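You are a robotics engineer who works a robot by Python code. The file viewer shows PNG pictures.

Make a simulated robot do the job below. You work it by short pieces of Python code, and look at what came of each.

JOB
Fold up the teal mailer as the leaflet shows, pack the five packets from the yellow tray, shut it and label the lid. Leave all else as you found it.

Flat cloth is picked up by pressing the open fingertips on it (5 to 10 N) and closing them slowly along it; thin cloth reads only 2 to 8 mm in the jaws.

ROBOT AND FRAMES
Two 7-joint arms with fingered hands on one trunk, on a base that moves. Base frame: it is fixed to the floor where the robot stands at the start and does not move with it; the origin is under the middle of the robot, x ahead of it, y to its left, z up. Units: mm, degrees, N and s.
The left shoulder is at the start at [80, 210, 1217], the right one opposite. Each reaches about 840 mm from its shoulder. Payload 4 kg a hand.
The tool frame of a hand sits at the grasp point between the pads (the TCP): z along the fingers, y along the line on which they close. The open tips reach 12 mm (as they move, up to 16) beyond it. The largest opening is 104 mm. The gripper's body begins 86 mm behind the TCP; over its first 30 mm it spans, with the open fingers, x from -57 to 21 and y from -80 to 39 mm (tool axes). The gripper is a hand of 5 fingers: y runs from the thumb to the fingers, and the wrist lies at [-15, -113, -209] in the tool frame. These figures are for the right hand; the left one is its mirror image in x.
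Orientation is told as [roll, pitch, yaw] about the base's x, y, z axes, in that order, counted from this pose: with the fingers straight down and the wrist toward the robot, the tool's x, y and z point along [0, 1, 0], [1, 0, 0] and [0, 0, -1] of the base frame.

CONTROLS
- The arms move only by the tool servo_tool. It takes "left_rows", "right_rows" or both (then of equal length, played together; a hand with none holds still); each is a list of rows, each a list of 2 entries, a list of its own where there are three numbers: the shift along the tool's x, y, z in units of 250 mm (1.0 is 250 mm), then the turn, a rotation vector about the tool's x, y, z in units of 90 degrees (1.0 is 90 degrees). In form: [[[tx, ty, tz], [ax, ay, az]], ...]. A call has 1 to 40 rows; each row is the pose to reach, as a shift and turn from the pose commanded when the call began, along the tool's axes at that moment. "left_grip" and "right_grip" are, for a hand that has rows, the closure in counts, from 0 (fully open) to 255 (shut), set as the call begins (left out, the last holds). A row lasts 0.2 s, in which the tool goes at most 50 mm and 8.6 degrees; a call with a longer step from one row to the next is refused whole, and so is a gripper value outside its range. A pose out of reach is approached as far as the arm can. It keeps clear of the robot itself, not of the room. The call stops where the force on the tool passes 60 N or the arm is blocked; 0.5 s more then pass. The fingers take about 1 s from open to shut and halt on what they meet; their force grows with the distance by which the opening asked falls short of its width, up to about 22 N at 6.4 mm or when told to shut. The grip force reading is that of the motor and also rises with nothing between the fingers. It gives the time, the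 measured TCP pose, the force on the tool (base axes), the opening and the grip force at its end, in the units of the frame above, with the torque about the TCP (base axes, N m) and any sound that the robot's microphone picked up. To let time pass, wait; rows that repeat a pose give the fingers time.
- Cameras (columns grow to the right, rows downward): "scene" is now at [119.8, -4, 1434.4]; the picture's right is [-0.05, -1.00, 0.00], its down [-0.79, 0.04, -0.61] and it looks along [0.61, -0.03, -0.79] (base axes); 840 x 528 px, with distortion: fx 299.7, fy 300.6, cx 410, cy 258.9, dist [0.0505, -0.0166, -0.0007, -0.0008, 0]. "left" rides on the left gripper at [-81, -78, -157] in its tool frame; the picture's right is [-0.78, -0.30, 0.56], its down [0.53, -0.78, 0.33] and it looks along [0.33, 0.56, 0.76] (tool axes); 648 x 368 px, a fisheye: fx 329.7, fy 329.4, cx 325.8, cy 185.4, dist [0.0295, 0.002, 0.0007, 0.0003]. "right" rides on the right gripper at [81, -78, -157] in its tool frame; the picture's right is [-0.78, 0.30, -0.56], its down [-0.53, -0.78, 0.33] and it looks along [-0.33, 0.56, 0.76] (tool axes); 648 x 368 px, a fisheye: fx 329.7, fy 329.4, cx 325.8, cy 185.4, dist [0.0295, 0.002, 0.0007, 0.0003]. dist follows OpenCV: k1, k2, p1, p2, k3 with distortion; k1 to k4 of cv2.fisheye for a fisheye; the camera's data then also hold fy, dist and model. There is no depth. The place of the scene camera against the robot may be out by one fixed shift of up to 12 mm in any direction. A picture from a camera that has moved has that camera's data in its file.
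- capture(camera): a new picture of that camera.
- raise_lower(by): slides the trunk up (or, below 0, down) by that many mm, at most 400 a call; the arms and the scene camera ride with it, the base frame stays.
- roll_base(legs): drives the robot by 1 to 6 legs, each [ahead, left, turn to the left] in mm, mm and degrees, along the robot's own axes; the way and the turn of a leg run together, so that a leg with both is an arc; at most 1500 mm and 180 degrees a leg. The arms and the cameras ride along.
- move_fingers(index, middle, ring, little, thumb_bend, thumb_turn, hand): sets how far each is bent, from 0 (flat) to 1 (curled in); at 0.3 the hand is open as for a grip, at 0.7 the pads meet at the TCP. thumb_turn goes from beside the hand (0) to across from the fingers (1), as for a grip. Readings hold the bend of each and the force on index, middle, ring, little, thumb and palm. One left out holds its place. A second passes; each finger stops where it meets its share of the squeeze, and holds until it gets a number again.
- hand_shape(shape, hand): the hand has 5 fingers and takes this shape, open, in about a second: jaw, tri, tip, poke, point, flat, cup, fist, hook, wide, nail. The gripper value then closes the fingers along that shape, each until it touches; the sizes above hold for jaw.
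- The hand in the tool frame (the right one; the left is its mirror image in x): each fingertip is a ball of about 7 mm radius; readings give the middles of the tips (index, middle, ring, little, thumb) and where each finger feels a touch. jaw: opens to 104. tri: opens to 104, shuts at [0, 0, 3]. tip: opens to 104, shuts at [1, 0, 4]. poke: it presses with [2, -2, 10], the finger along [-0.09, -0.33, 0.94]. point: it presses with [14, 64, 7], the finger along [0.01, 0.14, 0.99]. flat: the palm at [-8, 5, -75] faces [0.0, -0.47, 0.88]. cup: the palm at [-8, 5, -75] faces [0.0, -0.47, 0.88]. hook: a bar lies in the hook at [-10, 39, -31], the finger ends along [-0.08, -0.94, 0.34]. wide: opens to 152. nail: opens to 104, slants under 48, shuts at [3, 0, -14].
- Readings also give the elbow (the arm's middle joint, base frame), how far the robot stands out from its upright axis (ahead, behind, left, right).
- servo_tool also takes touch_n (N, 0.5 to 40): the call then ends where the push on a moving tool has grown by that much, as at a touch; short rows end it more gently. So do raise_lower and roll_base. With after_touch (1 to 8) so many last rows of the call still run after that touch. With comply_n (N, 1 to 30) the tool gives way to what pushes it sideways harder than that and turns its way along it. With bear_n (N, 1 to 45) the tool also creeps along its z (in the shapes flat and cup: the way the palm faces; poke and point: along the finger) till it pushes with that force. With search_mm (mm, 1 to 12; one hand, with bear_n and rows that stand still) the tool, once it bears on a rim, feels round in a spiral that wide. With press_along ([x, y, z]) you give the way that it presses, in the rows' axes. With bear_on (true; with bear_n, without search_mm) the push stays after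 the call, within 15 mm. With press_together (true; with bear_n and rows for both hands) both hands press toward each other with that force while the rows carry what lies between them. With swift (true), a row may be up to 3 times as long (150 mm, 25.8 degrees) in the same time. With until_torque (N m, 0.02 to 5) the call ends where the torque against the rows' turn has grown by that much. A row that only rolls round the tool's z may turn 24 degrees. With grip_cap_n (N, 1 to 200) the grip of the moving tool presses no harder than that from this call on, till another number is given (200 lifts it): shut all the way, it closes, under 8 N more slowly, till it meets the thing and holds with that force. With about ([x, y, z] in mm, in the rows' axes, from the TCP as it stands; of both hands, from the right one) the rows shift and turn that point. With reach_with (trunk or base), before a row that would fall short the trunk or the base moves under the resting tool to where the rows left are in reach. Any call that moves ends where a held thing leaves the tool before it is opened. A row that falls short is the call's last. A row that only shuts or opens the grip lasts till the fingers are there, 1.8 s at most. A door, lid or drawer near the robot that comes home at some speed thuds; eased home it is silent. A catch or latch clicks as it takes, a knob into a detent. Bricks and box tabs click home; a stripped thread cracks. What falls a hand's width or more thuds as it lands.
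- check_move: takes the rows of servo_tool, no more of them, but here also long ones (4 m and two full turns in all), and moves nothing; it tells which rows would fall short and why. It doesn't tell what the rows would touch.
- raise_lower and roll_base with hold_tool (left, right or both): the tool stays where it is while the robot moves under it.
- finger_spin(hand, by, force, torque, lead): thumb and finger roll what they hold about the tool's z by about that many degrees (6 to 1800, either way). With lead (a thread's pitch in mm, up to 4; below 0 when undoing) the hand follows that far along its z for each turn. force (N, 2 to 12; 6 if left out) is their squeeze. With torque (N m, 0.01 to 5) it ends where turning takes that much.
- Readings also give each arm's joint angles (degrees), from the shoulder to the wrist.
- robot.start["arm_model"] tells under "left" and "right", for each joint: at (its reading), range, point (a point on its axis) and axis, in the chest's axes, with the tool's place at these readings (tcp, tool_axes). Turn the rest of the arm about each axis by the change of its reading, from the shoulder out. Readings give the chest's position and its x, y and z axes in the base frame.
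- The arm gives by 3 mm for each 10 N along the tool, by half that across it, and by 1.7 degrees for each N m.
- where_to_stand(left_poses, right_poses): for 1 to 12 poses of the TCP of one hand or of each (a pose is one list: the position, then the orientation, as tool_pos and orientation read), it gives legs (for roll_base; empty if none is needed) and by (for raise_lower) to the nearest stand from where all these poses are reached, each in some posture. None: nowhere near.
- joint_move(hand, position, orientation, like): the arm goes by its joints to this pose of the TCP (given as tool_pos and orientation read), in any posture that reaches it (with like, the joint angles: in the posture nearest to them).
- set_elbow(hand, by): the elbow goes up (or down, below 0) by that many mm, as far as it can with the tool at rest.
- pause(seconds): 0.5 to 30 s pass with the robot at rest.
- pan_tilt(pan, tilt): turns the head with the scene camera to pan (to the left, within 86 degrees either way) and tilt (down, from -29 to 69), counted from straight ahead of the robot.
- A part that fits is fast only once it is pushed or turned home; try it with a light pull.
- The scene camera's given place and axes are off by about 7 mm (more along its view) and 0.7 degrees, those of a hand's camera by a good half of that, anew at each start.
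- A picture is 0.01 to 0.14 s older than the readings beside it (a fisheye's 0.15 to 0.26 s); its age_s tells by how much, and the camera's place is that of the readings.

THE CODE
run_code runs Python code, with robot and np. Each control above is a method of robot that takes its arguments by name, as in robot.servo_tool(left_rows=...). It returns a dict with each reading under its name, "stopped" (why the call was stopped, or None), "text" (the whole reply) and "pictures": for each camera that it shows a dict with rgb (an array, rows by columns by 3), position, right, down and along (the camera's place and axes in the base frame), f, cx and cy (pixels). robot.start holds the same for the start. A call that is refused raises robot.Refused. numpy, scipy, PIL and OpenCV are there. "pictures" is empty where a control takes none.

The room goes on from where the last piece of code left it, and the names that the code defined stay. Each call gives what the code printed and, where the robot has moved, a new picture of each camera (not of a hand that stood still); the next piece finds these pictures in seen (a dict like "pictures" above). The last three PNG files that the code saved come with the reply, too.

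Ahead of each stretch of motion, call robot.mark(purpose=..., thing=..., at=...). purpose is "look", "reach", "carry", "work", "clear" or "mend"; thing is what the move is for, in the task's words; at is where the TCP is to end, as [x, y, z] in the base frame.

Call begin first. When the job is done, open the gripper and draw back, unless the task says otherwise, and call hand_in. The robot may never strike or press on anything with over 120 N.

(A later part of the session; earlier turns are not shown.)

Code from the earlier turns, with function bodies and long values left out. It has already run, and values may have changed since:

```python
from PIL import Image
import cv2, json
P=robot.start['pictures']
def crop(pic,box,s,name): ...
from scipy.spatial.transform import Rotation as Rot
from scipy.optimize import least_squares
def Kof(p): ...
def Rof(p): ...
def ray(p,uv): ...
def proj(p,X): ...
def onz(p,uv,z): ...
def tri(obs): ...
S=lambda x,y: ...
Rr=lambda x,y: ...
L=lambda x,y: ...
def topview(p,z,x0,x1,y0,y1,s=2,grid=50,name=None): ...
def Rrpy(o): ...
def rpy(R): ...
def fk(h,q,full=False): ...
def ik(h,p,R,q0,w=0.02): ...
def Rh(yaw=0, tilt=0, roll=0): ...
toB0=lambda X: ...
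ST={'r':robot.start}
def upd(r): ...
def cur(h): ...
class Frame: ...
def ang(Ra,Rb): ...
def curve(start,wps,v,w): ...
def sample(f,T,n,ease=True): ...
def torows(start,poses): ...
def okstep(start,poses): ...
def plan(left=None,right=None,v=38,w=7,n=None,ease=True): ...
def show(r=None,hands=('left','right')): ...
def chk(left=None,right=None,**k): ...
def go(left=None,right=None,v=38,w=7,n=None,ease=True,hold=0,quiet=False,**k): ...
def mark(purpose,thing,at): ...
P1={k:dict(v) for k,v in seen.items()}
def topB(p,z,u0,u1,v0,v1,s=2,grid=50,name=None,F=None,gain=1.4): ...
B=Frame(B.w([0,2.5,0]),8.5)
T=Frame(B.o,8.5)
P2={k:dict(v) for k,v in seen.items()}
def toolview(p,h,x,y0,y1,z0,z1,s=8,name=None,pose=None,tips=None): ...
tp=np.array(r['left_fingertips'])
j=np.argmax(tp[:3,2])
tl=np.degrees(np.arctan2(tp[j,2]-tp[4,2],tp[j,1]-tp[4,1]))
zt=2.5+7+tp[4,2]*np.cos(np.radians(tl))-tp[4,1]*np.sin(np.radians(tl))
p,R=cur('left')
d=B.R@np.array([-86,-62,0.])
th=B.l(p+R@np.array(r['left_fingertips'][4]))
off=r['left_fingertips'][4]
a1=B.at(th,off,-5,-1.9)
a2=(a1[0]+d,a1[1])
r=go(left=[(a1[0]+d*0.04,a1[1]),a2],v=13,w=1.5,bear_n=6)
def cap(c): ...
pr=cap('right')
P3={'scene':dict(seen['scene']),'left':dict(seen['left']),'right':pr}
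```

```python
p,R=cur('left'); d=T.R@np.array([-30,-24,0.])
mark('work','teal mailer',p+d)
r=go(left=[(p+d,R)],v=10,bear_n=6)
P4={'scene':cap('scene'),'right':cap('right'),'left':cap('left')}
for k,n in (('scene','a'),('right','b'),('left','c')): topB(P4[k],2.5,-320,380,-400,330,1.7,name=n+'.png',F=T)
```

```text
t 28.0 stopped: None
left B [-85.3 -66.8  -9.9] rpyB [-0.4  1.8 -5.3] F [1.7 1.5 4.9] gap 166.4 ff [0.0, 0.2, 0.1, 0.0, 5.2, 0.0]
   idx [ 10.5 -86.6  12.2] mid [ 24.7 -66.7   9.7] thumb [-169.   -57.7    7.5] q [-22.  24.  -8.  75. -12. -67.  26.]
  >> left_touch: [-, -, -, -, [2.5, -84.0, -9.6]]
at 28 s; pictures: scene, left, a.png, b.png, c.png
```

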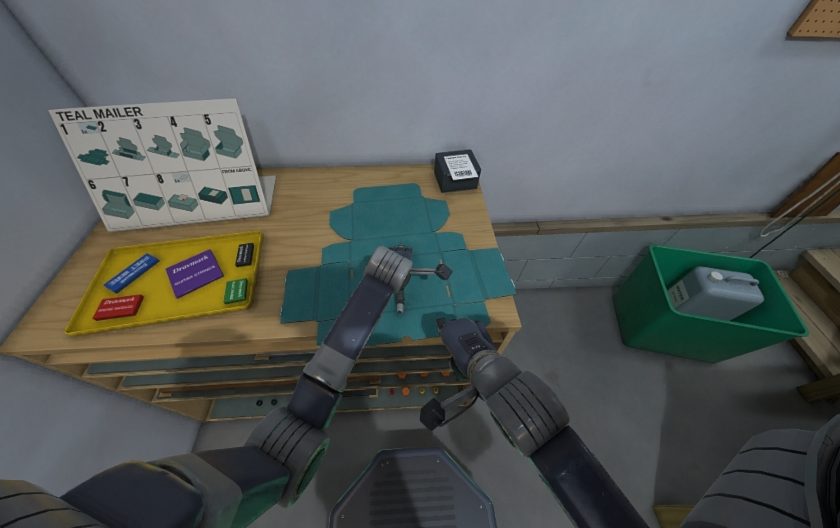

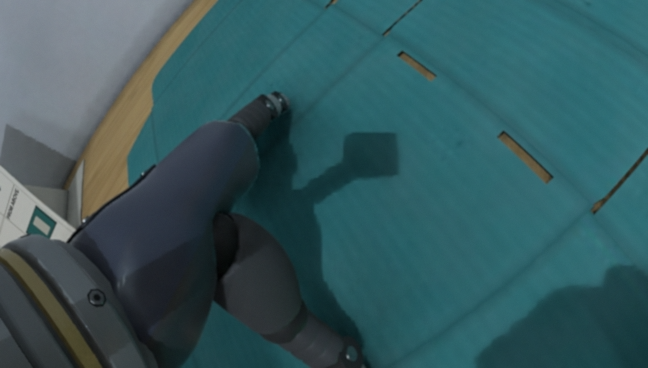

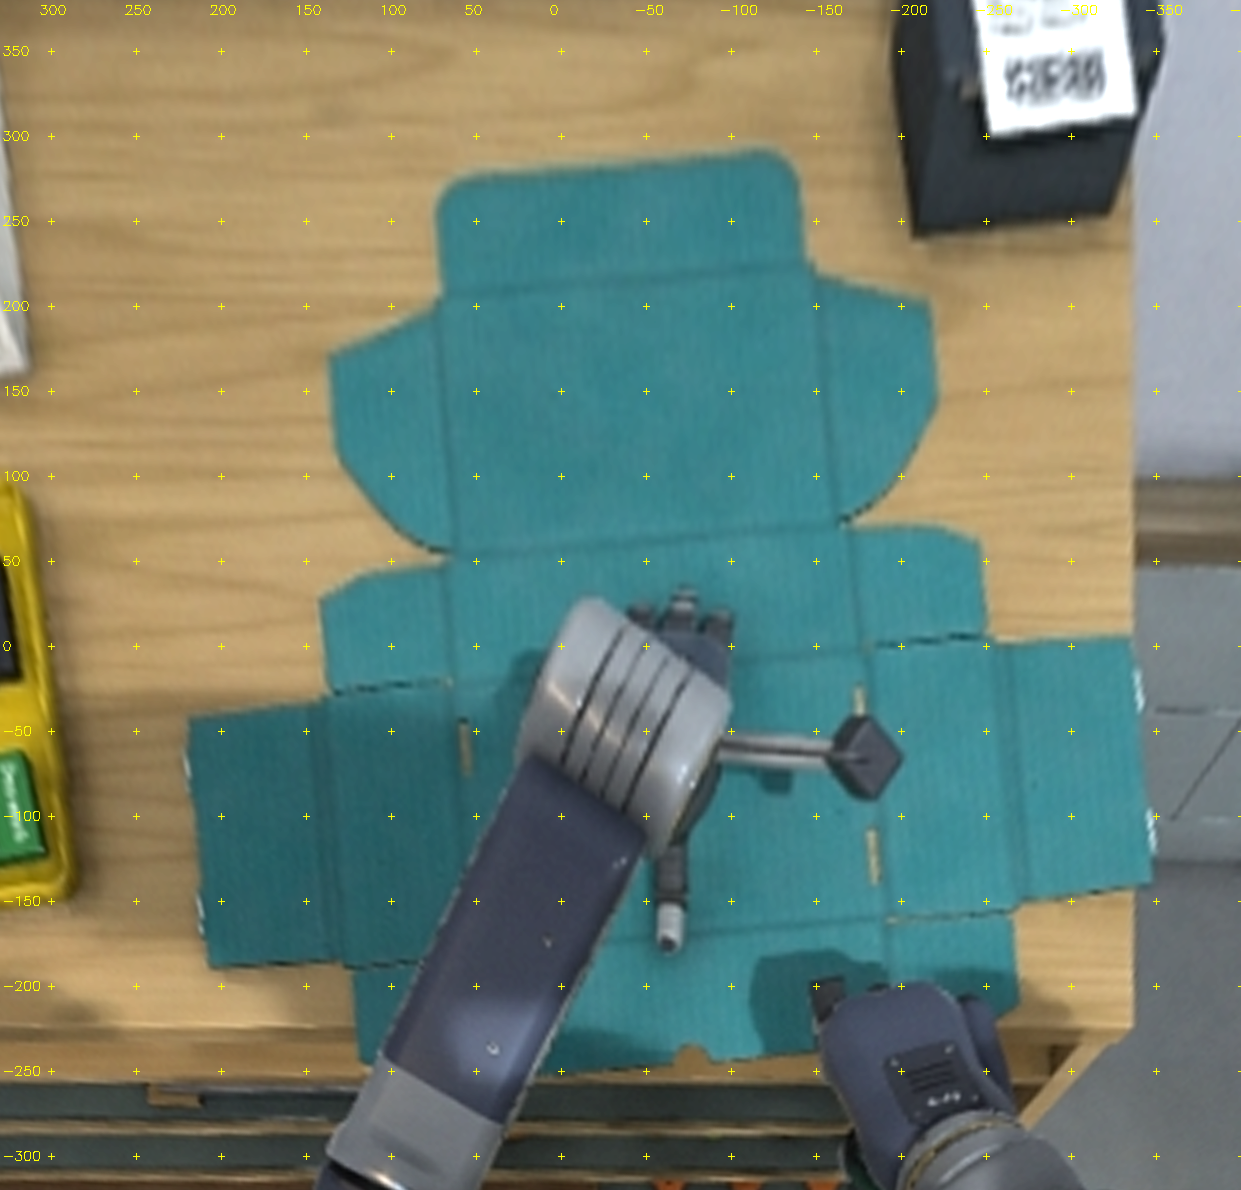

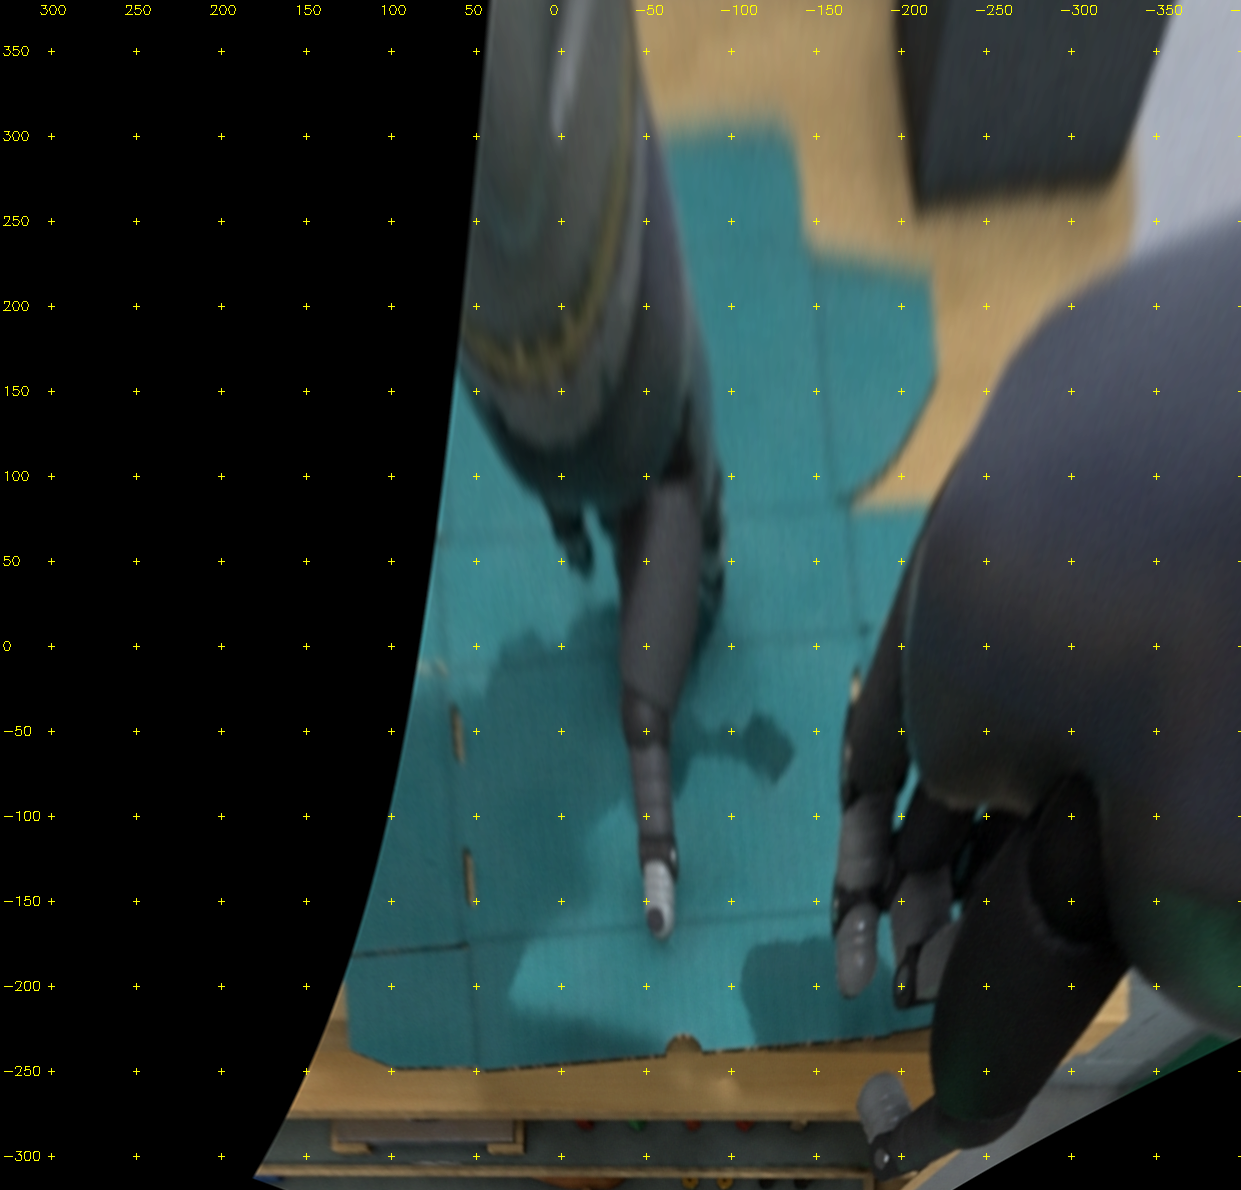

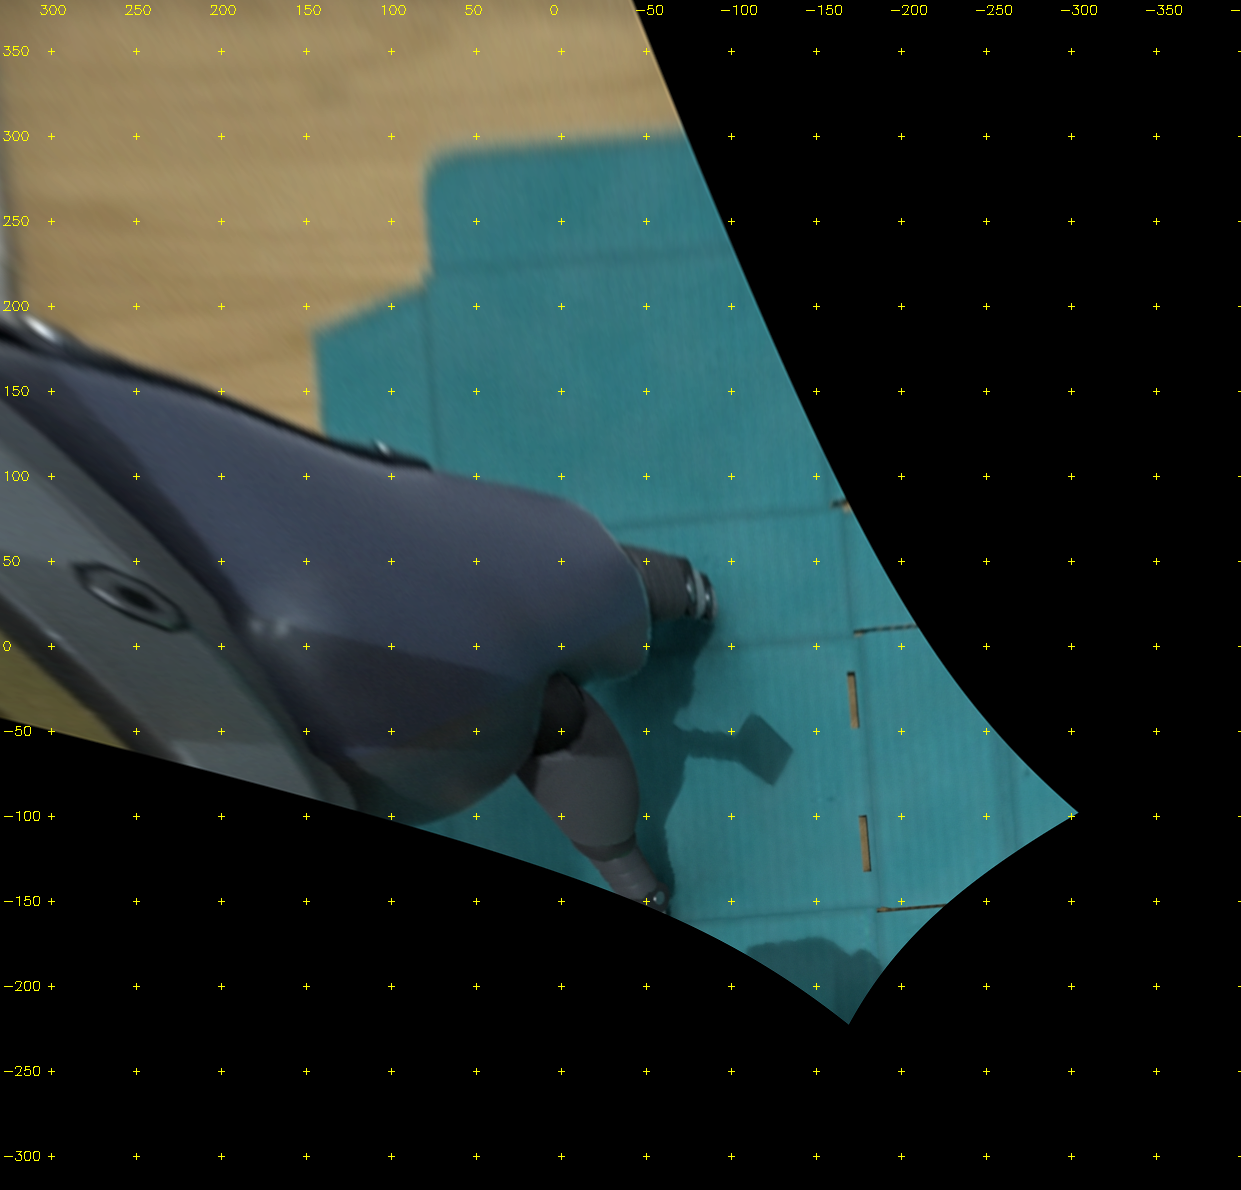

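```python
from scipy.ndimage import map_coordinates
DN=['a','b','h','ear','wing','lid','lw','dust','tuck','tw','wu','d1','d2','d3']
D0=dict(a=80,b=123,h=156,ear=196,wing=280,lid=313,lw=114,dust=180,tuck=383,tw=108,wu=76,d1=284,d2=307,d3=225)
def outline(D):
    E=[]
    for s in (1,-1):
        E+=[((-D['h'],s*16),(-D['h'],s*115),(-1,0)),((-133,s*D['ear']),(-88,s*D['ear']),(0,s)),((133,s*D['ear']),(88,s*D['ear']),(0,s)),
            ((-D['wu']-1,s*212),(-D['wu']+1,s*275),(-1,0)),((D['wu']+1,s*212),(D['wu']-1,s*275),(1,0)),((-20,s*D['wing']),(20,s*D['wing']),(0,s)),((-72,s*D['wing']),(-63,s*D['wing']),(0,s)),((72,s*D['wing']),(63,s*D['wing']),(0,s)),
            ((235,s*D['dust']),(278,s*D['dust']),(0,s)),((322,s*D['tw']),(360,s*D['tw']),(0,s)),((D['tuck'],0),(D['tuck'],s*85),(1,0))]
    pts=[];nr=[]
    for a,b,n in E:
        a=np.array(a,float);b=np.array(b,float)
        for t in np.linspace(0,1,6): pts.append(a+(b-a)*t); nr.append(n)
    return np.array(pts),np.array(nr,float)
CAL={c:np.zeros(6) for c in('scene','left','right')}
def cal(p,c,x=None):
    x=CAL[c] if x is None else x; R=Rof(p); R2=R@Rot.from_rotvec(np.radians(x[:3])).as_matrix(); q=dict(p)
    q['position']=p['position']+R@x[3:]; q['right'],q['down'],q['along']=R2.T; return q
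def tealness(rgb):
    f=rgb.astype(float); return (f[...,1]-f[...,0])/(f.sum(-1)/3+10)
views=[(c,PP[c],i) for PP,i in((P,0),(P1,0),(P2,0),(P3,1),(P4,2)) for c in('scene','left','right')]
TE=[v[1]['rgb'].astype(float) for v in views]
x0=np.r_[np.zeros(18),[0,0,0,-67,-46,3.2,-83,-59.5,4.3],[D0[k] for k in DN]]
def unpack(x):
    C={c:x[6*i:6*i+6] for i,c in enumerate(('scene','left','right'))}
    Fs=[Frame(T.w([x[18+3*i],x[19+3*i],0]),8.5+x[20+3*i]) for i in range(3)]
    return C,Fs,dict(zip(DN,x[27:]))
def match(x,rng):
    C,Fs,D=unpack(x); o,n=outline(D); M=[]
    for (c,p,i),im in zip(views,TE):
        q=cal(p,c,C[c]); zz=np.where((Fs[i].w(np.c_[o,0*o[:,0]])-q['position'])@Fs[i].R[:,:2].T.T@np.eye(2)[:,:1]@np.ones((1,1))*0==0,2.3,2.3)[:,0]
        X=Fs[i].w(np.c_[o,zz]); uv=proj(q,X); tg=proj(q,Fs[i].w(np.c_[o+np.c_[-n[:,1],n[:,0]],zz]))-uv; nn=np.c_[-tg[:,1],tg[:,0]]; nn/=np.linalg.norm(nn,axis=1,keepdims=True)
        nn*=np.sign(((proj(q,Fs[i].w(np.c_[o+n,zz]))-uv)*nn).sum(1))[:,None]
        ts=np.arange(-rng,rng+.01,.25); K=[]
        for j in range(len(o)):
            s=uv[j]+ts[:,None]*nn[j]
            if s.min()<2 or s[:,0].max()>im.shape[1]-3 or s[:,1].max()>im.shape[0]-3: continue
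            col=np.stack([map_coordinates(im[...,k],[s[:,1],s[:,0]],order=1) for k in range(3)],1); g=col[:,1]-col[:,0]
            if g[:4].mean()>20 and g[-4:].mean()<-12:
                m=(g[:4].mean()+g[-4:].mean())/2; k=np.argmax(g<m); t=ts[k-1]+.25*(g[k-1]-m)/(g[k-1]-g[k]); K.append((j,*(uv[j]+t*nn[j]),*nn[j]))
        M.append(np.array(K).reshape(-1,5))
    return M
tipobs=[(P['scene'],np.array(robot.start['right_tool_pos'])+Rrpy(robot.start['right_orientation'])@np.array(robot.start['right_fingertips'][4]),(400+439/6-.5,170+716/6-.5)),
        (P['scene'],np.array(robot.start['left_tool_pos'])+Rrpy(robot.start['left_orientation'])@np.array(robot.start['left_fingertips'][4]),(70+1023/5-.5,200+578/5-.5))]
def res(x,M):
    C,Fs,D=unpack(x); o,n=outline(D); out=[]
    for (c,p,i),K in zip(views,M):
        if len(K):
            j=K[:,0].astype(int); uv=proj(cal(p,c,C[c]),Fs[i].w(np.c_[o[j],np.full(len(j),2.0)])); out.append(((uv-K[:,1:3])*K[:,3:]).sum(1)/1.0)
    for p,X,uv in tipobs: out.append((proj(cal(p,'scene',C['scene']),X)[0]-uv)/1.0)
    out.append(C['scene']/[.5,.5,.5,7,7,8]); out.append(C['left']/[.25,.25,.25,2,2,3]); out.append(C['right']/[.25,.25,.25,2,2,3]); out.append((x[27:]-x0[27:])/3)
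    return np.concatenate(out)
x=x0.copy()
for rng in (7,5,4):
    M=match(x,rng); s=least_squares(res,x,args=(M,),loss='soft_l1'); x=s.x
print([len(m) for m in M],np.sqrt(np.mean(s.fun**2)))
C,Fs,Df=unpack(x); np.set_printoptions(precision=2); print(C,x[18:27],{k:round(v,1) for k,v in Df.items()}); np.set_printoptions(precision=1)
```

```text
[84, 45, 54, 75, 38, 56, 94, 9, 25, 105, 20, 23, 103, 21, 26] 0.23885823711387877
{'scene': array([ 0.22, -0.08,  0.14, -4.42, -0.96,  3.31]), 'left': array([-0.13,  0.1 , -0.05,  0.91,  1.71,  0.37]), 'right': array([ 0.12, -0.25,  0.14, -1.06,  0.01,  3.35])} [ -2.64   0.33  -0.15 -68.96 -46.06   3.34 -85.42 -58.2    4.83] {'a': np.float64(80.0), 'b': np.float64(123.0), 'h': np.float64(154.4), 'ear': np.float64(194.8), 'wing': np.float64(278.6), 'lid': np.float64(313.0), 'lw': np.float64(114.0), 'dust': np.float64(177.8), 'tuck': np.float64(377.7), 'tw': np.float64(107.3), 'wu': np.float64(75.0), 'd1': np.float64(284.0), 'd2': np.float64(307.0), 'd3': np.float64(225.0)}
at 28 s; pictures: none, as the robot has not moved
```

```python
CAL=C; B=Fs[2]; FA=Fs[0]
def prof(p,c,F,axis,a0,a1,b0,b1):
    q=cal(p,c); aa=np.arange(a0,a1,.25); bb=np.linspace(b0,b1,25); A,Bb=np.meshgrid(aa,bb,indexing='ij')
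    X=np.c_[A.ravel(),Bb.ravel()] if axis==0 else np.c_[Bb.ravel(),A.ravel()]
    uv=proj(q,F.w(np.c_[X,np.full(len(X),2.3)])); g=map_coordinates(q['rgb'][...,1].astype(float),[uv[:,1],uv[:,0]],order=1).reshape(A.shape).mean(1)
    g=g-np.linspace(g[:6].mean(),g[-6:].mean(),len(g)); w=np.clip(-g-0.4*(-g).max(),0,None); return round(float((aa*w).sum()/w.sum()),1)
for nm,args in {'front':(0,-90,-70,-100,-50),'back':(0,70,90,-60,-10),'lid':(0,144,166,-60,0),'tuck':(0,298,322,20,80),'sideR':(1,-132,-114,-18,18),'earR':(1,-130,-110,95,140),'earFR':(1,-130,-110,-140,-95),'dustR':(1,-124,-104,190,260),'strip':(1,-215,-190,-30,40)}.items():
    o=[]
    for PP,F,c in((P2,FA,'left'),(P4,B,'left'),(P1,FA,'left'),(P,FA,'right'),(P1,FA,'right'),(P2,FA,'scene')):
        try: o.append(prof(PP[c],c,F,*args))
        except Exception as e: o.append(None)
    print(nm,o)
topB(cal(P4['left'],'left'),2.3,-100,170,-230,-40,5,grid=20,name='a.png',F=B)
topB(cal(P1['right'],'right'),2.3,-170,330,-300,0,2.6,grid=20,name='b.png',F=FA)
```

```text
front [-80.4, -79.9, -79.4, -79.0, -79.4, -79.3]
back [77.1, 78.2, 79.3, 78.8, 79.2, 78.5]
lid [152.5, 153.2, 155.3, 154.8, 154.8, 154.0]
code20:7: RuntimeWarning: invalid value encountered in scalar divide
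  g=g-np.linspace(g[:6].mean(),g[-6:].mean(),len(g)); w=np.clip(-g-0.4*(-g).max(),0,None); return round(float((aa*w).sum()/w.sum()),1)
tuck [308.1, 308.3, 311.4, nan, nan, 309.2]
sideR [-123.6, -122.9, -122.8, -122.9, -123.1, -123.5]
earR [-121.2, -119.3, -123.1, -119.9, -119.8, -120.1]
earFR [nan, -130.0, -119.8, -119.6, -119.8, -120.3]
dustR [nan, -111.4, nan, -112.2, -112.1, -112.3]
strip [-205.3, -201.4, -200.4, -202.0, -201.5, -202.2]
at 28 s; pictures: a.png, b.png
```

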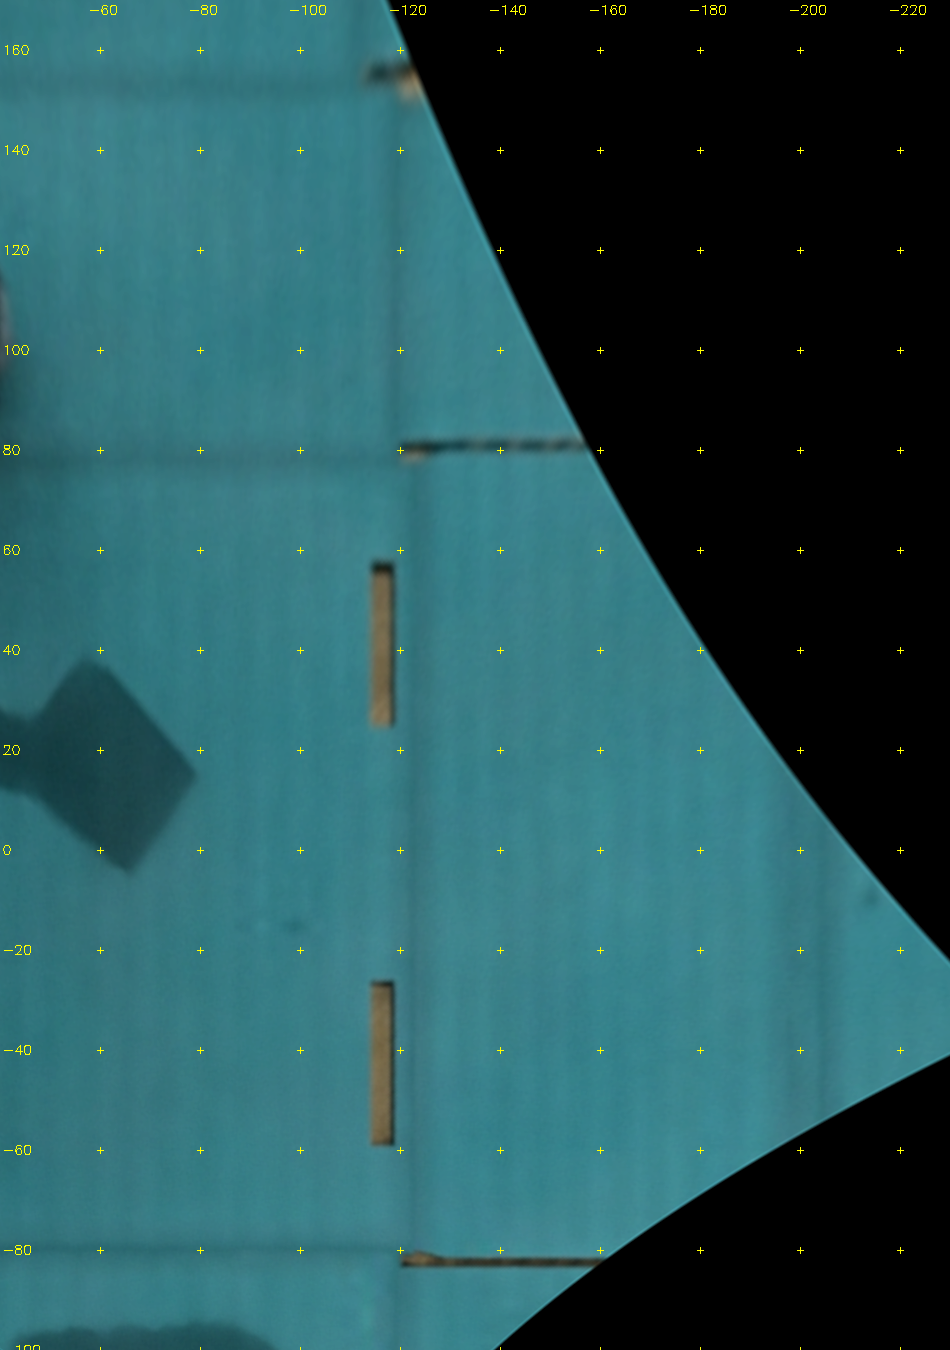

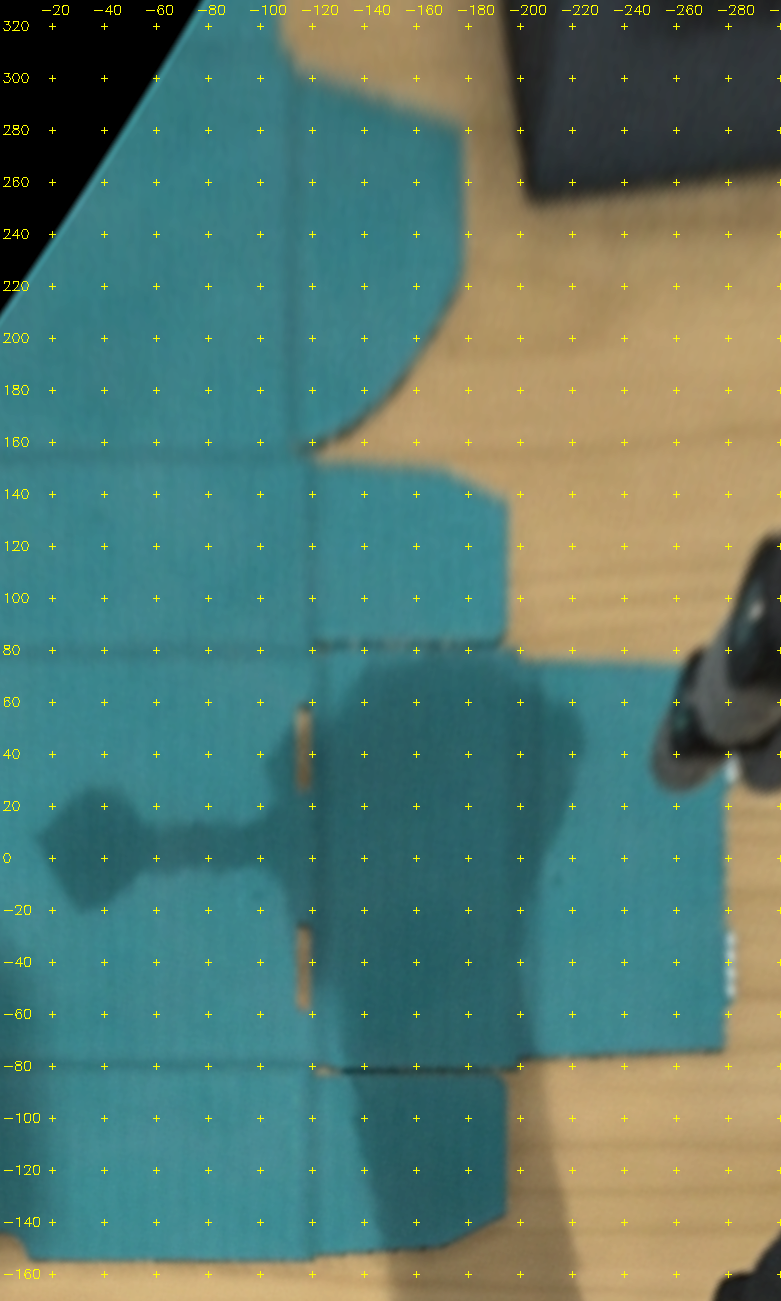

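```python
HZ=1.3
def hinge(pt,ax,deg):
    M=np.eye(4); R=Rot.from_rotvec(np.array(ax,float)*np.radians(deg)).as_matrix(); M[:3,:3]=R; pt=np.array([pt[0],pt[1],HZ]); M[:3,3]=pt-R@pt; return M
A=dict(front=0,back=0,lid=0,tuck=0,**{k+s:0 for k in('earF','earB','side','strip','inner','dust') for s in'LR'})
def boxT(A):
    Tm={'base':np.eye(4)}
    Tm['front']=hinge((-79.3,0),(0,1,0),A['front']); Tm['back']=hinge((79.3,0),(0,-1,0),A['back'])
    Tm['lid']=Tm['back']@hinge((154.5,0),(0,-1,0),A['lid']); Tm['tuck']=Tm['lid']@hinge((310,0),(0,-1,0),A['tuck'])
    for n,s in(('L',1),('R',-1)):
        Tm['earF'+n]=Tm['front']@hinge((0,s*119.8),(s,0,0),A['earF'+n]); Tm['earB'+n]=Tm['back']@hinge((0,s*119.8),(s,0,0),A['earB'+n])
        Tm['dust'+n]=Tm['lid']@hinge((0,s*112.2),(s,0,0),A['dust'+n])
        Tm['side'+n]=hinge((0,s*123),(s,0,0),A['side'+n]); Tm['strip'+n]=Tm['side'+n]@hinge((0,s*198.2),(s,0,0),A['strip'+n]); Tm['inner'+n]=Tm['strip'+n]@hinge((0,s*204.8),(s,0,0),A['inner'+n])
    return Tm
rect=lambda u0,u1,v0,v1:[(u0,v0),(u1,v0),(u1,v1),(u0,v1)]
POLY={'base':rect(-79.3,79.3,-123,123),'front':rect(-154.5,-79.3,-119.8,119.8),'back':rect(79.3,154.5,-119.8,119.8),'lid':rect(154.5,310,-112.2,112.2),
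 'tuck':[(310,-107.3),(363,-107.3),(374,-102),(378,-92),(378,92),(374,102),(363,107.3),(310,107.3)]}
for n,s in(('L',1),('R',-1)):
    e=[(82,119.8),(152.5,119.8),(149.5,171),(137,194.8),(87,194.8),(82,190)]
    POLY['earB'+n]=[(u,s*v) for u,v in e]; POLY['earF'+n]=[(-u,s*v) for u,v in e]
    POLY['dust'+n]=[(u,s*v) for u,v in[(157,112.2),(303,112.2),(282,177.8),(222,177.8),(200,166),(178,150),(163,132)]]
    POLY['side'+n]=rect(-80.5,80.5,s*123,s*198.2); POLY['strip'+n]=rect(-77,77,s*198.2,s*204.8); POLY['inner'+n]=[(-77,s*204.8),(77,s*204.8),(74,s*278.6),(-74,s*278.6)]
def bp(A,k,u,v,n=0):
    return (boxT(A)[k]@np.array([u,v,HZ+n,1]))[:3]
def panels(A):
    Tm=boxT(A); return {k:(np.c_[np.array(q,float),np.full(len(q),HZ),np.ones(len(q))]@Tm[k].T)[:,:3] for k,q in POLY.items()}
def overlay(p,c,A,name=None,box=None,s=3,F=None,gain=1.5,extra=None):
    F=F or B; q=cal(p,c); H,W=p['rgb'].shape[:2]; box=box or (0,0,W,H)
    im=np.array(Image.fromarray(np.clip(p['rgb']*gain,0,255).astype(np.uint8)).crop(box).resize((int((box[2]-box[0])*s),int((box[3]-box[1])*s)),Image.BICUBIC))
    if A is not None:
      for k,X in panels(A).items():
        for a,b in zip(X,np.roll(X,-1,0)):
            n=max(2,int(np.linalg.norm(a-b)/4)); W_=F.w(np.linspace(a,b,n)); ok=(W_-q['position'])@q['along']>10
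            for uv in ((proj(q,W_[ok])+.5-box[:2])*s if ok.any() else []): cv2.circle(im,(int(uv[0]),int(uv[1])),1,(255,60,60),-1)
    if extra is not None:
        for uv in (proj(q,extra)+.5-box[:2])*s: cv2.drawMarker(im,(int(uv[0]),int(uv[1])),(255,255,0),cv2.MARKER_CROSS,9,1)
    if name: Image.fromarray(im).save(name)
    return im
def chain(m,t,Ls,sgn):
    # planar finger from m to t bulging to the dorsal side
    m=np.array(m,float);t=np.array(t,float); d=np.linalg.norm((t-m)[1:]); ks=np.linspace(0,1.9,80)
    def pts(k):
        a=np.array([0,k,k*1.9]); return np.cumsum(np.c_[np.cos(a),np.sin(a)]*np.array(Ls)[:,None],0)
    k=ks[np.argmin([abs(np.linalg.norm(pts(k)[-1])-d) for k in ks])]; q=pts(k)*[1,sgn]
    z=complex(*(t-m)[1:])/complex(*q[-1]); w=(q[:,0]+1j*q[:,1])*z; fr=np.cumsum(Ls)/sum(Ls)
    return np.vstack([m,np.c_[m[0]+(t[0]-m[0])*fr,m[1]+w.real,m[2]+w.imag]])
def handsph(h,tips):
    tips=np.array(tips,float)*([-1,1,1] if h=='left' else 1); S_=[];N=[]
    def capsule(a,b,r,n,r2=None):
        k=max(2,int(np.linalg.norm(np.array(a)-b)/6)+1)
        for x,rr in zip(np.linspace(a,b,k),np.linspace(r,r2 or r,k)): S_.append([*x,rr]); N.append(n)
    MC=[(8,30,-61),(-10,33,-58),(-27,31,-62),(-44,24,-68)]
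    for i,n in enumerate(('index','middle','ring','little')):
        c=chain(MC[i],tips[i],[(35,24,17),(37,26,19),(35,24,18),(28,19,15)][i],1)
        capsule(c[0],c[1],9,n+'1');capsule(c[1],c[2],8,n+'2');capsule(c[2],c[3],7.5,n+'3',7)
        capsule(MC[i],(-15+(MC[i][0]+18)*.6,-30,-108),14,'palm',19)
    c=chain((0,-30,-92),tips[4],(40,36,21),-1); capsule(c[0],c[1],18,'thumb1',13);capsule(c[1],c[2],10,'thumb2',9);capsule(c[2],c[3],8,'thumb3',7)
    capsule((-15,-48,-122),(-15,-90,-178),38,'flange',42); S_.append([-15,-113,-209,60]);N.append('wrist')
    capsule((-15,-75,-160),(85,-85,-166),8,'stalk'); S_.append([85,-85,-166,24]);N.append('cam')
    S_=np.array(S_); S_[:,0]*=(-1 if h=='left' else 1); return S_,np.array(N)
def placed(hs,pose): return pose[0]+hs[0][:,:3]@pose[1].T,hs[0][:,3],hs[1]
def dpoly(X,Q):
    n=np.cross(Q[1]-Q[0],Q[2]-Q[1]); n/=np.linalg.norm(n); d=(X-Q[0])@n; inside=np.ones(len(X),bool); de=np.full(len(X),1e9)
    for a,b in zip(Q,np.roll(Q,-1,0)):
        e=b-a; inside&=np.cross(e,X-a)@n>=0; t=np.clip((X-a)@e/(e@e),0,1); de=np.minimum(de,np.linalg.norm(X-a-t[:,None]*e,axis=1))
    return np.where(inside,abs(d),de)
def clear(hs,pose,A,lim=6,other=None,skip=()):
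    X,rad,N=placed(hs,pose); Xb=B.l(X); out={}
    for k,Q in panels(A).items():
        if k in skip: continue
        d=dpoly(Xb,Q)-rad-1.2
        for n in set(N[d<lim]): out[k+':'+n]=round(d[N==n].min())
    Xt=T.l(X); d=dpoly(Xt,np.array([(-218,-335,0),(410,-335,0),(410,800,0),(-218,800,0.)]))-rad
    for n in set(N[d<lim]): out['table:'+n]=round(d[N==n].min())
    if other is not None:
        Y,r2,N2=placed(*other); Dm=np.linalg.norm(X[:,None]-Y[None],axis=2)-rad[:,None]-r2[None]; i,j=np.unravel_index(Dm.argmin(),Dm.shape); out['other:'+N[i]+'-'+N2[j]]=round(Dm.min())
    return out
NAIL=handsph('right',ST['r']['right_fingertips'])
JAWL=handsph('left',[[-5.9,18.4,4.7],[11.0,20.8,3.8],[26.9,21.0,0.4],[43.1,22.4,-12.3],[-0.2,-21.8,3.2]])
hold=B.pose([12,72,15],-8,-1.5)
th=[2,-21.7,-14.7]
for a in (0,20,45,70,90,110,120):
    A1=dict(A,front=a); tl=np.interp(a,[0,45,90,120],[33,22,3,-8])
    ps=B.at(bp(A1,'front',-146,-62,-8.5),th,15,tl); print(a,clear(NAIL,ps,A1,other=(JAWL,hold)),clear(JAWL,hold,A1,skip=('base',)))
_=overlay(P4['right'],'right',A,'a.png',s=2)
```

```text
0 {'front:middle2': 4, 'front:middle3': 4, 'front:thumb2': 6, 'front:thumb3': 0, 'table:thumb3': 4, 'other:palm-cam': 105} {'table:index3': 3, 'table:middle3': 4, 'table:thumb3': 5}
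20 {'front:middle2': 6, 'front:thumb3': 0, 'other:palm-cam': 83} {'table:index3': 3, 'table:middle3': 4, 'table:thumb3': 5}
45 {'front:thumb3': 0, 'other:palm-cam': 57} {'table:index3': 3, 'table:middle3': 4, 'table:thumb3': 5}
70 {'front:middle2': 5, 'front:middle3': 5, 'front:thumb3': 0, 'other:palm-cam': 38} {'table:index3': 3, 'table:middle3': 4, 'table:thumb3': 5}
90 {'front:middle2': 4, 'front:middle3': 4, 'front:thumb3': 0, 'other:palm-cam': 27} {'table:index3': 3, 'table:middle3': 4, 'table:thumb3': 5}
110 {'front:middle2': 4, 'front:middle3': 4, 'front:thumb3': 0, 'other:flange-cam': 21} {'table:index3': 3, 'table:middle3': 4, 'table:thumb3': 5}
120 {'front:middle2': 4, 'front:middle3': 5, 'front:thumb3': 0, 'other:cam-cam': 5} {'table:index3': 3, 'table:middle3': 4, 'table:thumb3': 5}
at 28 s; pictures: a.png
```

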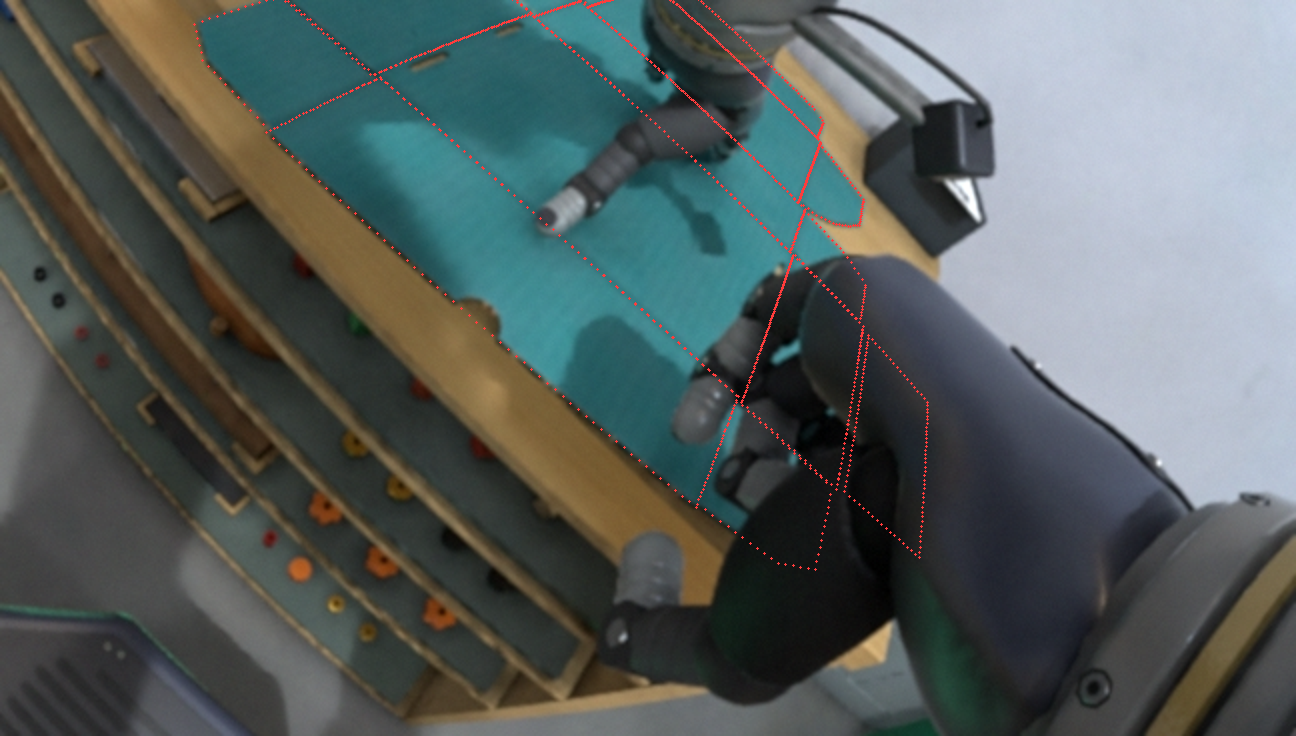

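```python
hold=B.pose([12,78,14],-4,-2.5)
mark('reach','teal mailer base',hold[0])
p,R=cur('left')
r=go(left=[(p+[0,0,34]+B.R@[25,15,0],R)],quiet=True)
th=[2,-21.7,-14.7]
pre=B.at([-178,-55,-10],th,15,30)
r=go(left=[B.pose([12,78,26],-4,-2.5)],right=[B.at([-205,-62,25],th,15,24),pre],left_grip=208,v=25,w=6)
print(r['left_fingertips'])
r=go(left=[B.pose([12,78,8],-4,-2.5)],v=6,touch_n=3)
if r['stopped']: r=go(left=[cur('left')],n=3,bear_n=12,bear_on=True)
_=overlay(cap('right'),'right',A,'a.png',s=2)
```

```text
t 30.2 stopped: None
left B [13.  80.  25.1] rpyB [-0.1  2.4 -4. ] F [ 0.1 -0.1 -0.7] gap 58.4 ff [0.0, 0.0, 0.1, 0.0, 0.0, 0.1]
   idx [38.6 72.7 20.9] mid [35.9 89.  19.7] thumb [-33.6  83.7  24.2] q [-14.  22.  -4.  86.  -9. -74.  18.]
right B [-153.7  -48.9   -9.6] rpyB [ -0.3 -29.8  15.2] F [ 0.2 -0.6  0.5] gap 29.1 ff [0.1, 0.1, 0.1, 0.1, 0.0, 0.1]
   idx [-142.   -43.8   13.9] mid [-177.8  -64.3   29.5] thumb [-179.4  -53.7   -7.6] q [-19. -28.  -7. 105. -30. -12.  28.]
[[-5.4, 26.2, 3.1], [10.6, 22.4, 4.4], [27.3, 24.0, 0.0], [42.7, 34.7, -11.9], [0.4, -46.7, 2.9]]
t 31.6 stopped: stopped in row 3 (left hand): the force on the tool changed by as much as was asked; the commanded pose now lies on the row's line, as far along as the tool got
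left B [12.6 77.9 16.3] rpyB [ 0.   2.4 -4. ] F [-0.   0.3  0.5] gap 27.1 ff [0.9, 0.3, 0.0, 0.0, 0.1, 0.0]
   idx [33.5 70.5 11.1] mid [34.1 87.5 11.4] thumb [-9.8 79.8 14.5] q [-14.  21.  -4.  84. -10. -73.  19.]
  >> left_touch: [[-9.8, 21.8, 12.0], -, -, -, -]
t 32.7 stopped: None
left B [13.  77.2 14.9] rpyB [-0.2  1.5 -4. ] F [-0.2  1.6  9.2] gap 29.1 ff [9.3, 0.7, 0.0, 0.0, 0.0, 0.0]
   idx [32.1 69.7 11.2] mid [34.8 87.3 11.1] thumb [-9.3 79.1 12.8] q [-14.  21.  -4.  84. -10. -71.  19.]
  >> left_touch: [[-9.7, 21.5, 11.4], [6.6, 17.4, 11.1], -, -, -]
at 33 s; pictures: scene, right, left, a.png
```

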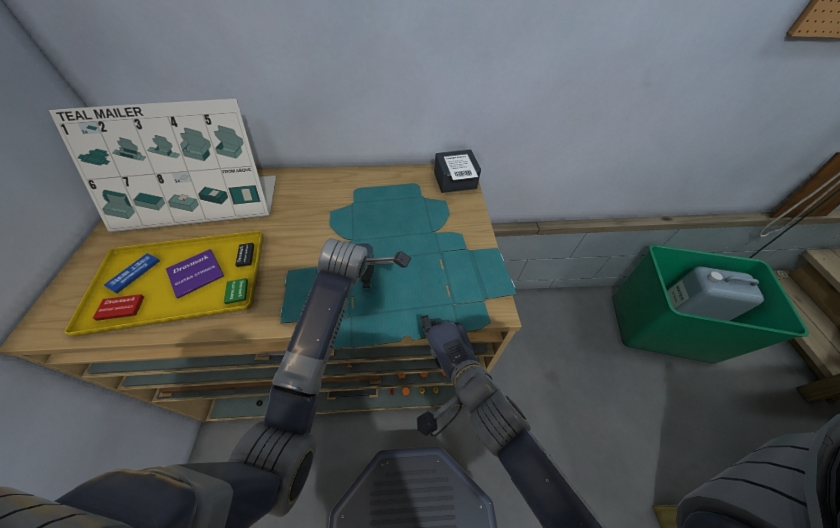

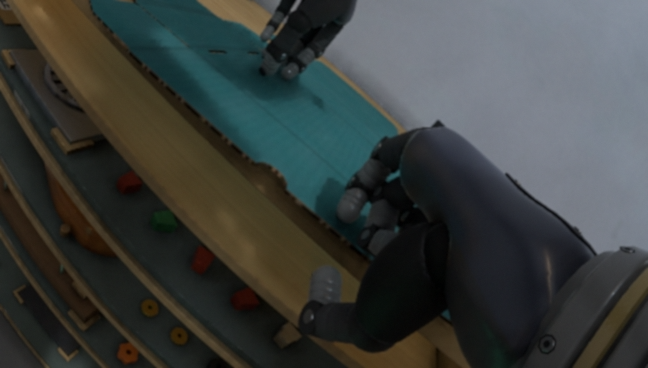

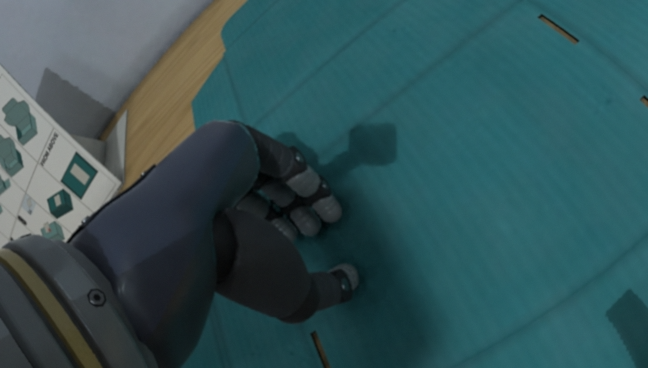

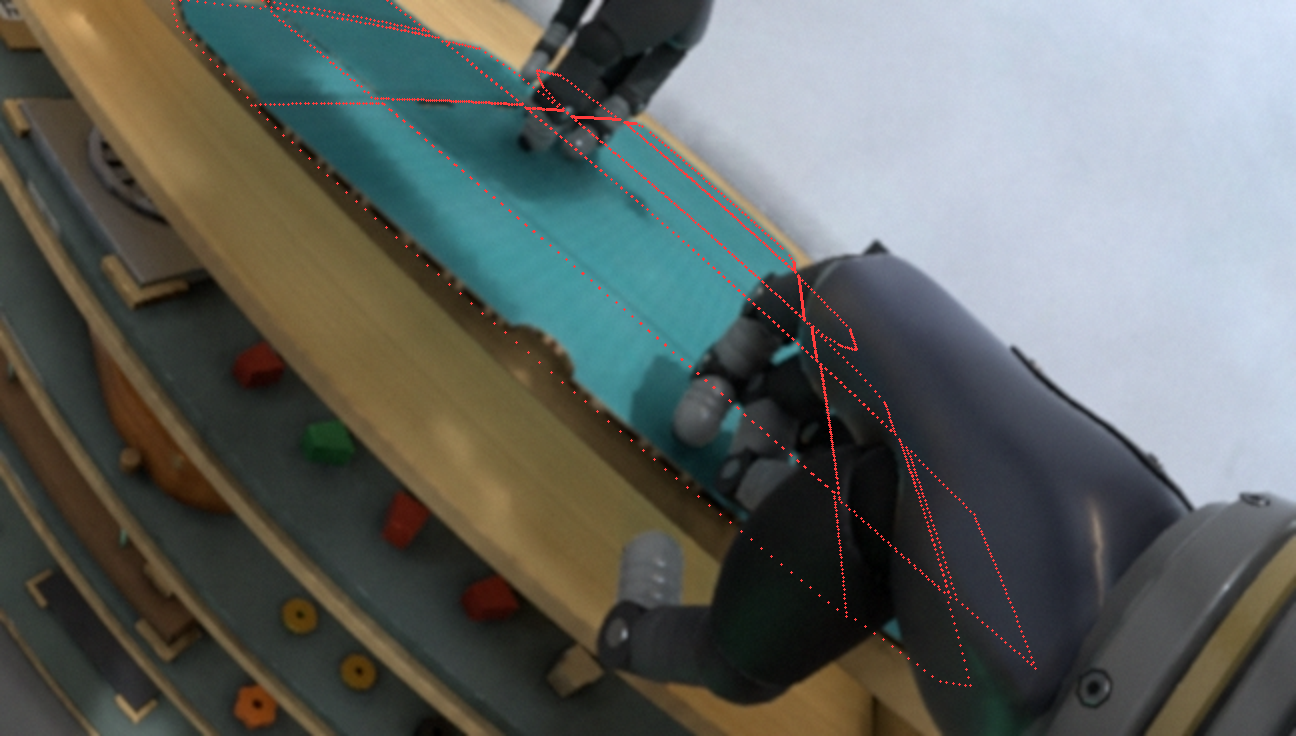

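```python
def fw(a,rad=67.5):
    return B.at(bp(dict(A,front=a),'front',-79.3-rad,-56,-8.5),th,15,np.interp(a,[0,45,90,125],[30,22,6,0]))
mark('work','front wall of the mailer',fw(120)[0])
r=go(right=[B.at([-151,-55,-9],th,15,30),fw(8,69),fw(20),fw(33),fw(45)],v=10,w=4)
print(r['right_torque'],r['right_fingertips'][4])
_=overlay(cap('right'),'right',dict(A,front=45),'a.png',s=2)
if r['right_finger forces'][4]<8:
    r=go(right=[fw(60),fw(75),fw(90)],v=10,w=4)
    print(r['right_torque'],r['right_fingertips'][4])
    _=overlay(cap('right'),'right',dict(A,front=90),'b.png',s=2)
    _=overlay(cap('left'),'left',dict(A,front=90),'c.png',s=2)
```

```text
t 35.0 stopped: None
right B [-109.2  -53.6   35.2] rpyB [  0.2 -21.9  15.1] F [-2.2 -3.4 -4. ] gap 30.2 ff [0.0, 0.1, 0.0, 0.0, 4.8, 0.0]
   idx [-94.5 -47.9  56.8] mid [-127.8  -67.9   77.6] thumb [-135.3  -59.6   40.9] q [-36. -14.  10. 111.  -7. -38.  11.]
  >> left_touch: [[-10.2, 22.6, 13.1], [6.6, 19.4, 12.9], -, -, [-4.2, -23.3, 11.9]]
  >> right_touch: [-, -, -, -, [1.3, -19.8, -18.1]]
[0.06, -0.12, 0.09] [1.1, -22.7, -15.3]
t 36.7 stopped: None
right B [-64.5 -51.   58.6] rpyB [ 0.1 -6.3 14.9] F [-2.1 -1.  -3.4] gap 29.7 ff [0.1, 0.0, 0.1, 0.0, 3.3, 0.0]
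   idx [-44.8 -43.9  75.2] mid [-71.4 -62.  105.3] thumb [-88.  -54.2  71.2] q [-34.   9.  14. 105.  -2. -70.  -1.]
  >> left_touch: [[-10.3, 23.6, 12.0], -, -, -, -]
  >> right_touch: [-, -, -, -, [-0.2, -16.1, -13.5]]
[0.02, -0.05, 0.01] [2.9, -22.0, -15.1]
at 37 s; pictures: scene, right, a.png, b.png, c.png
```

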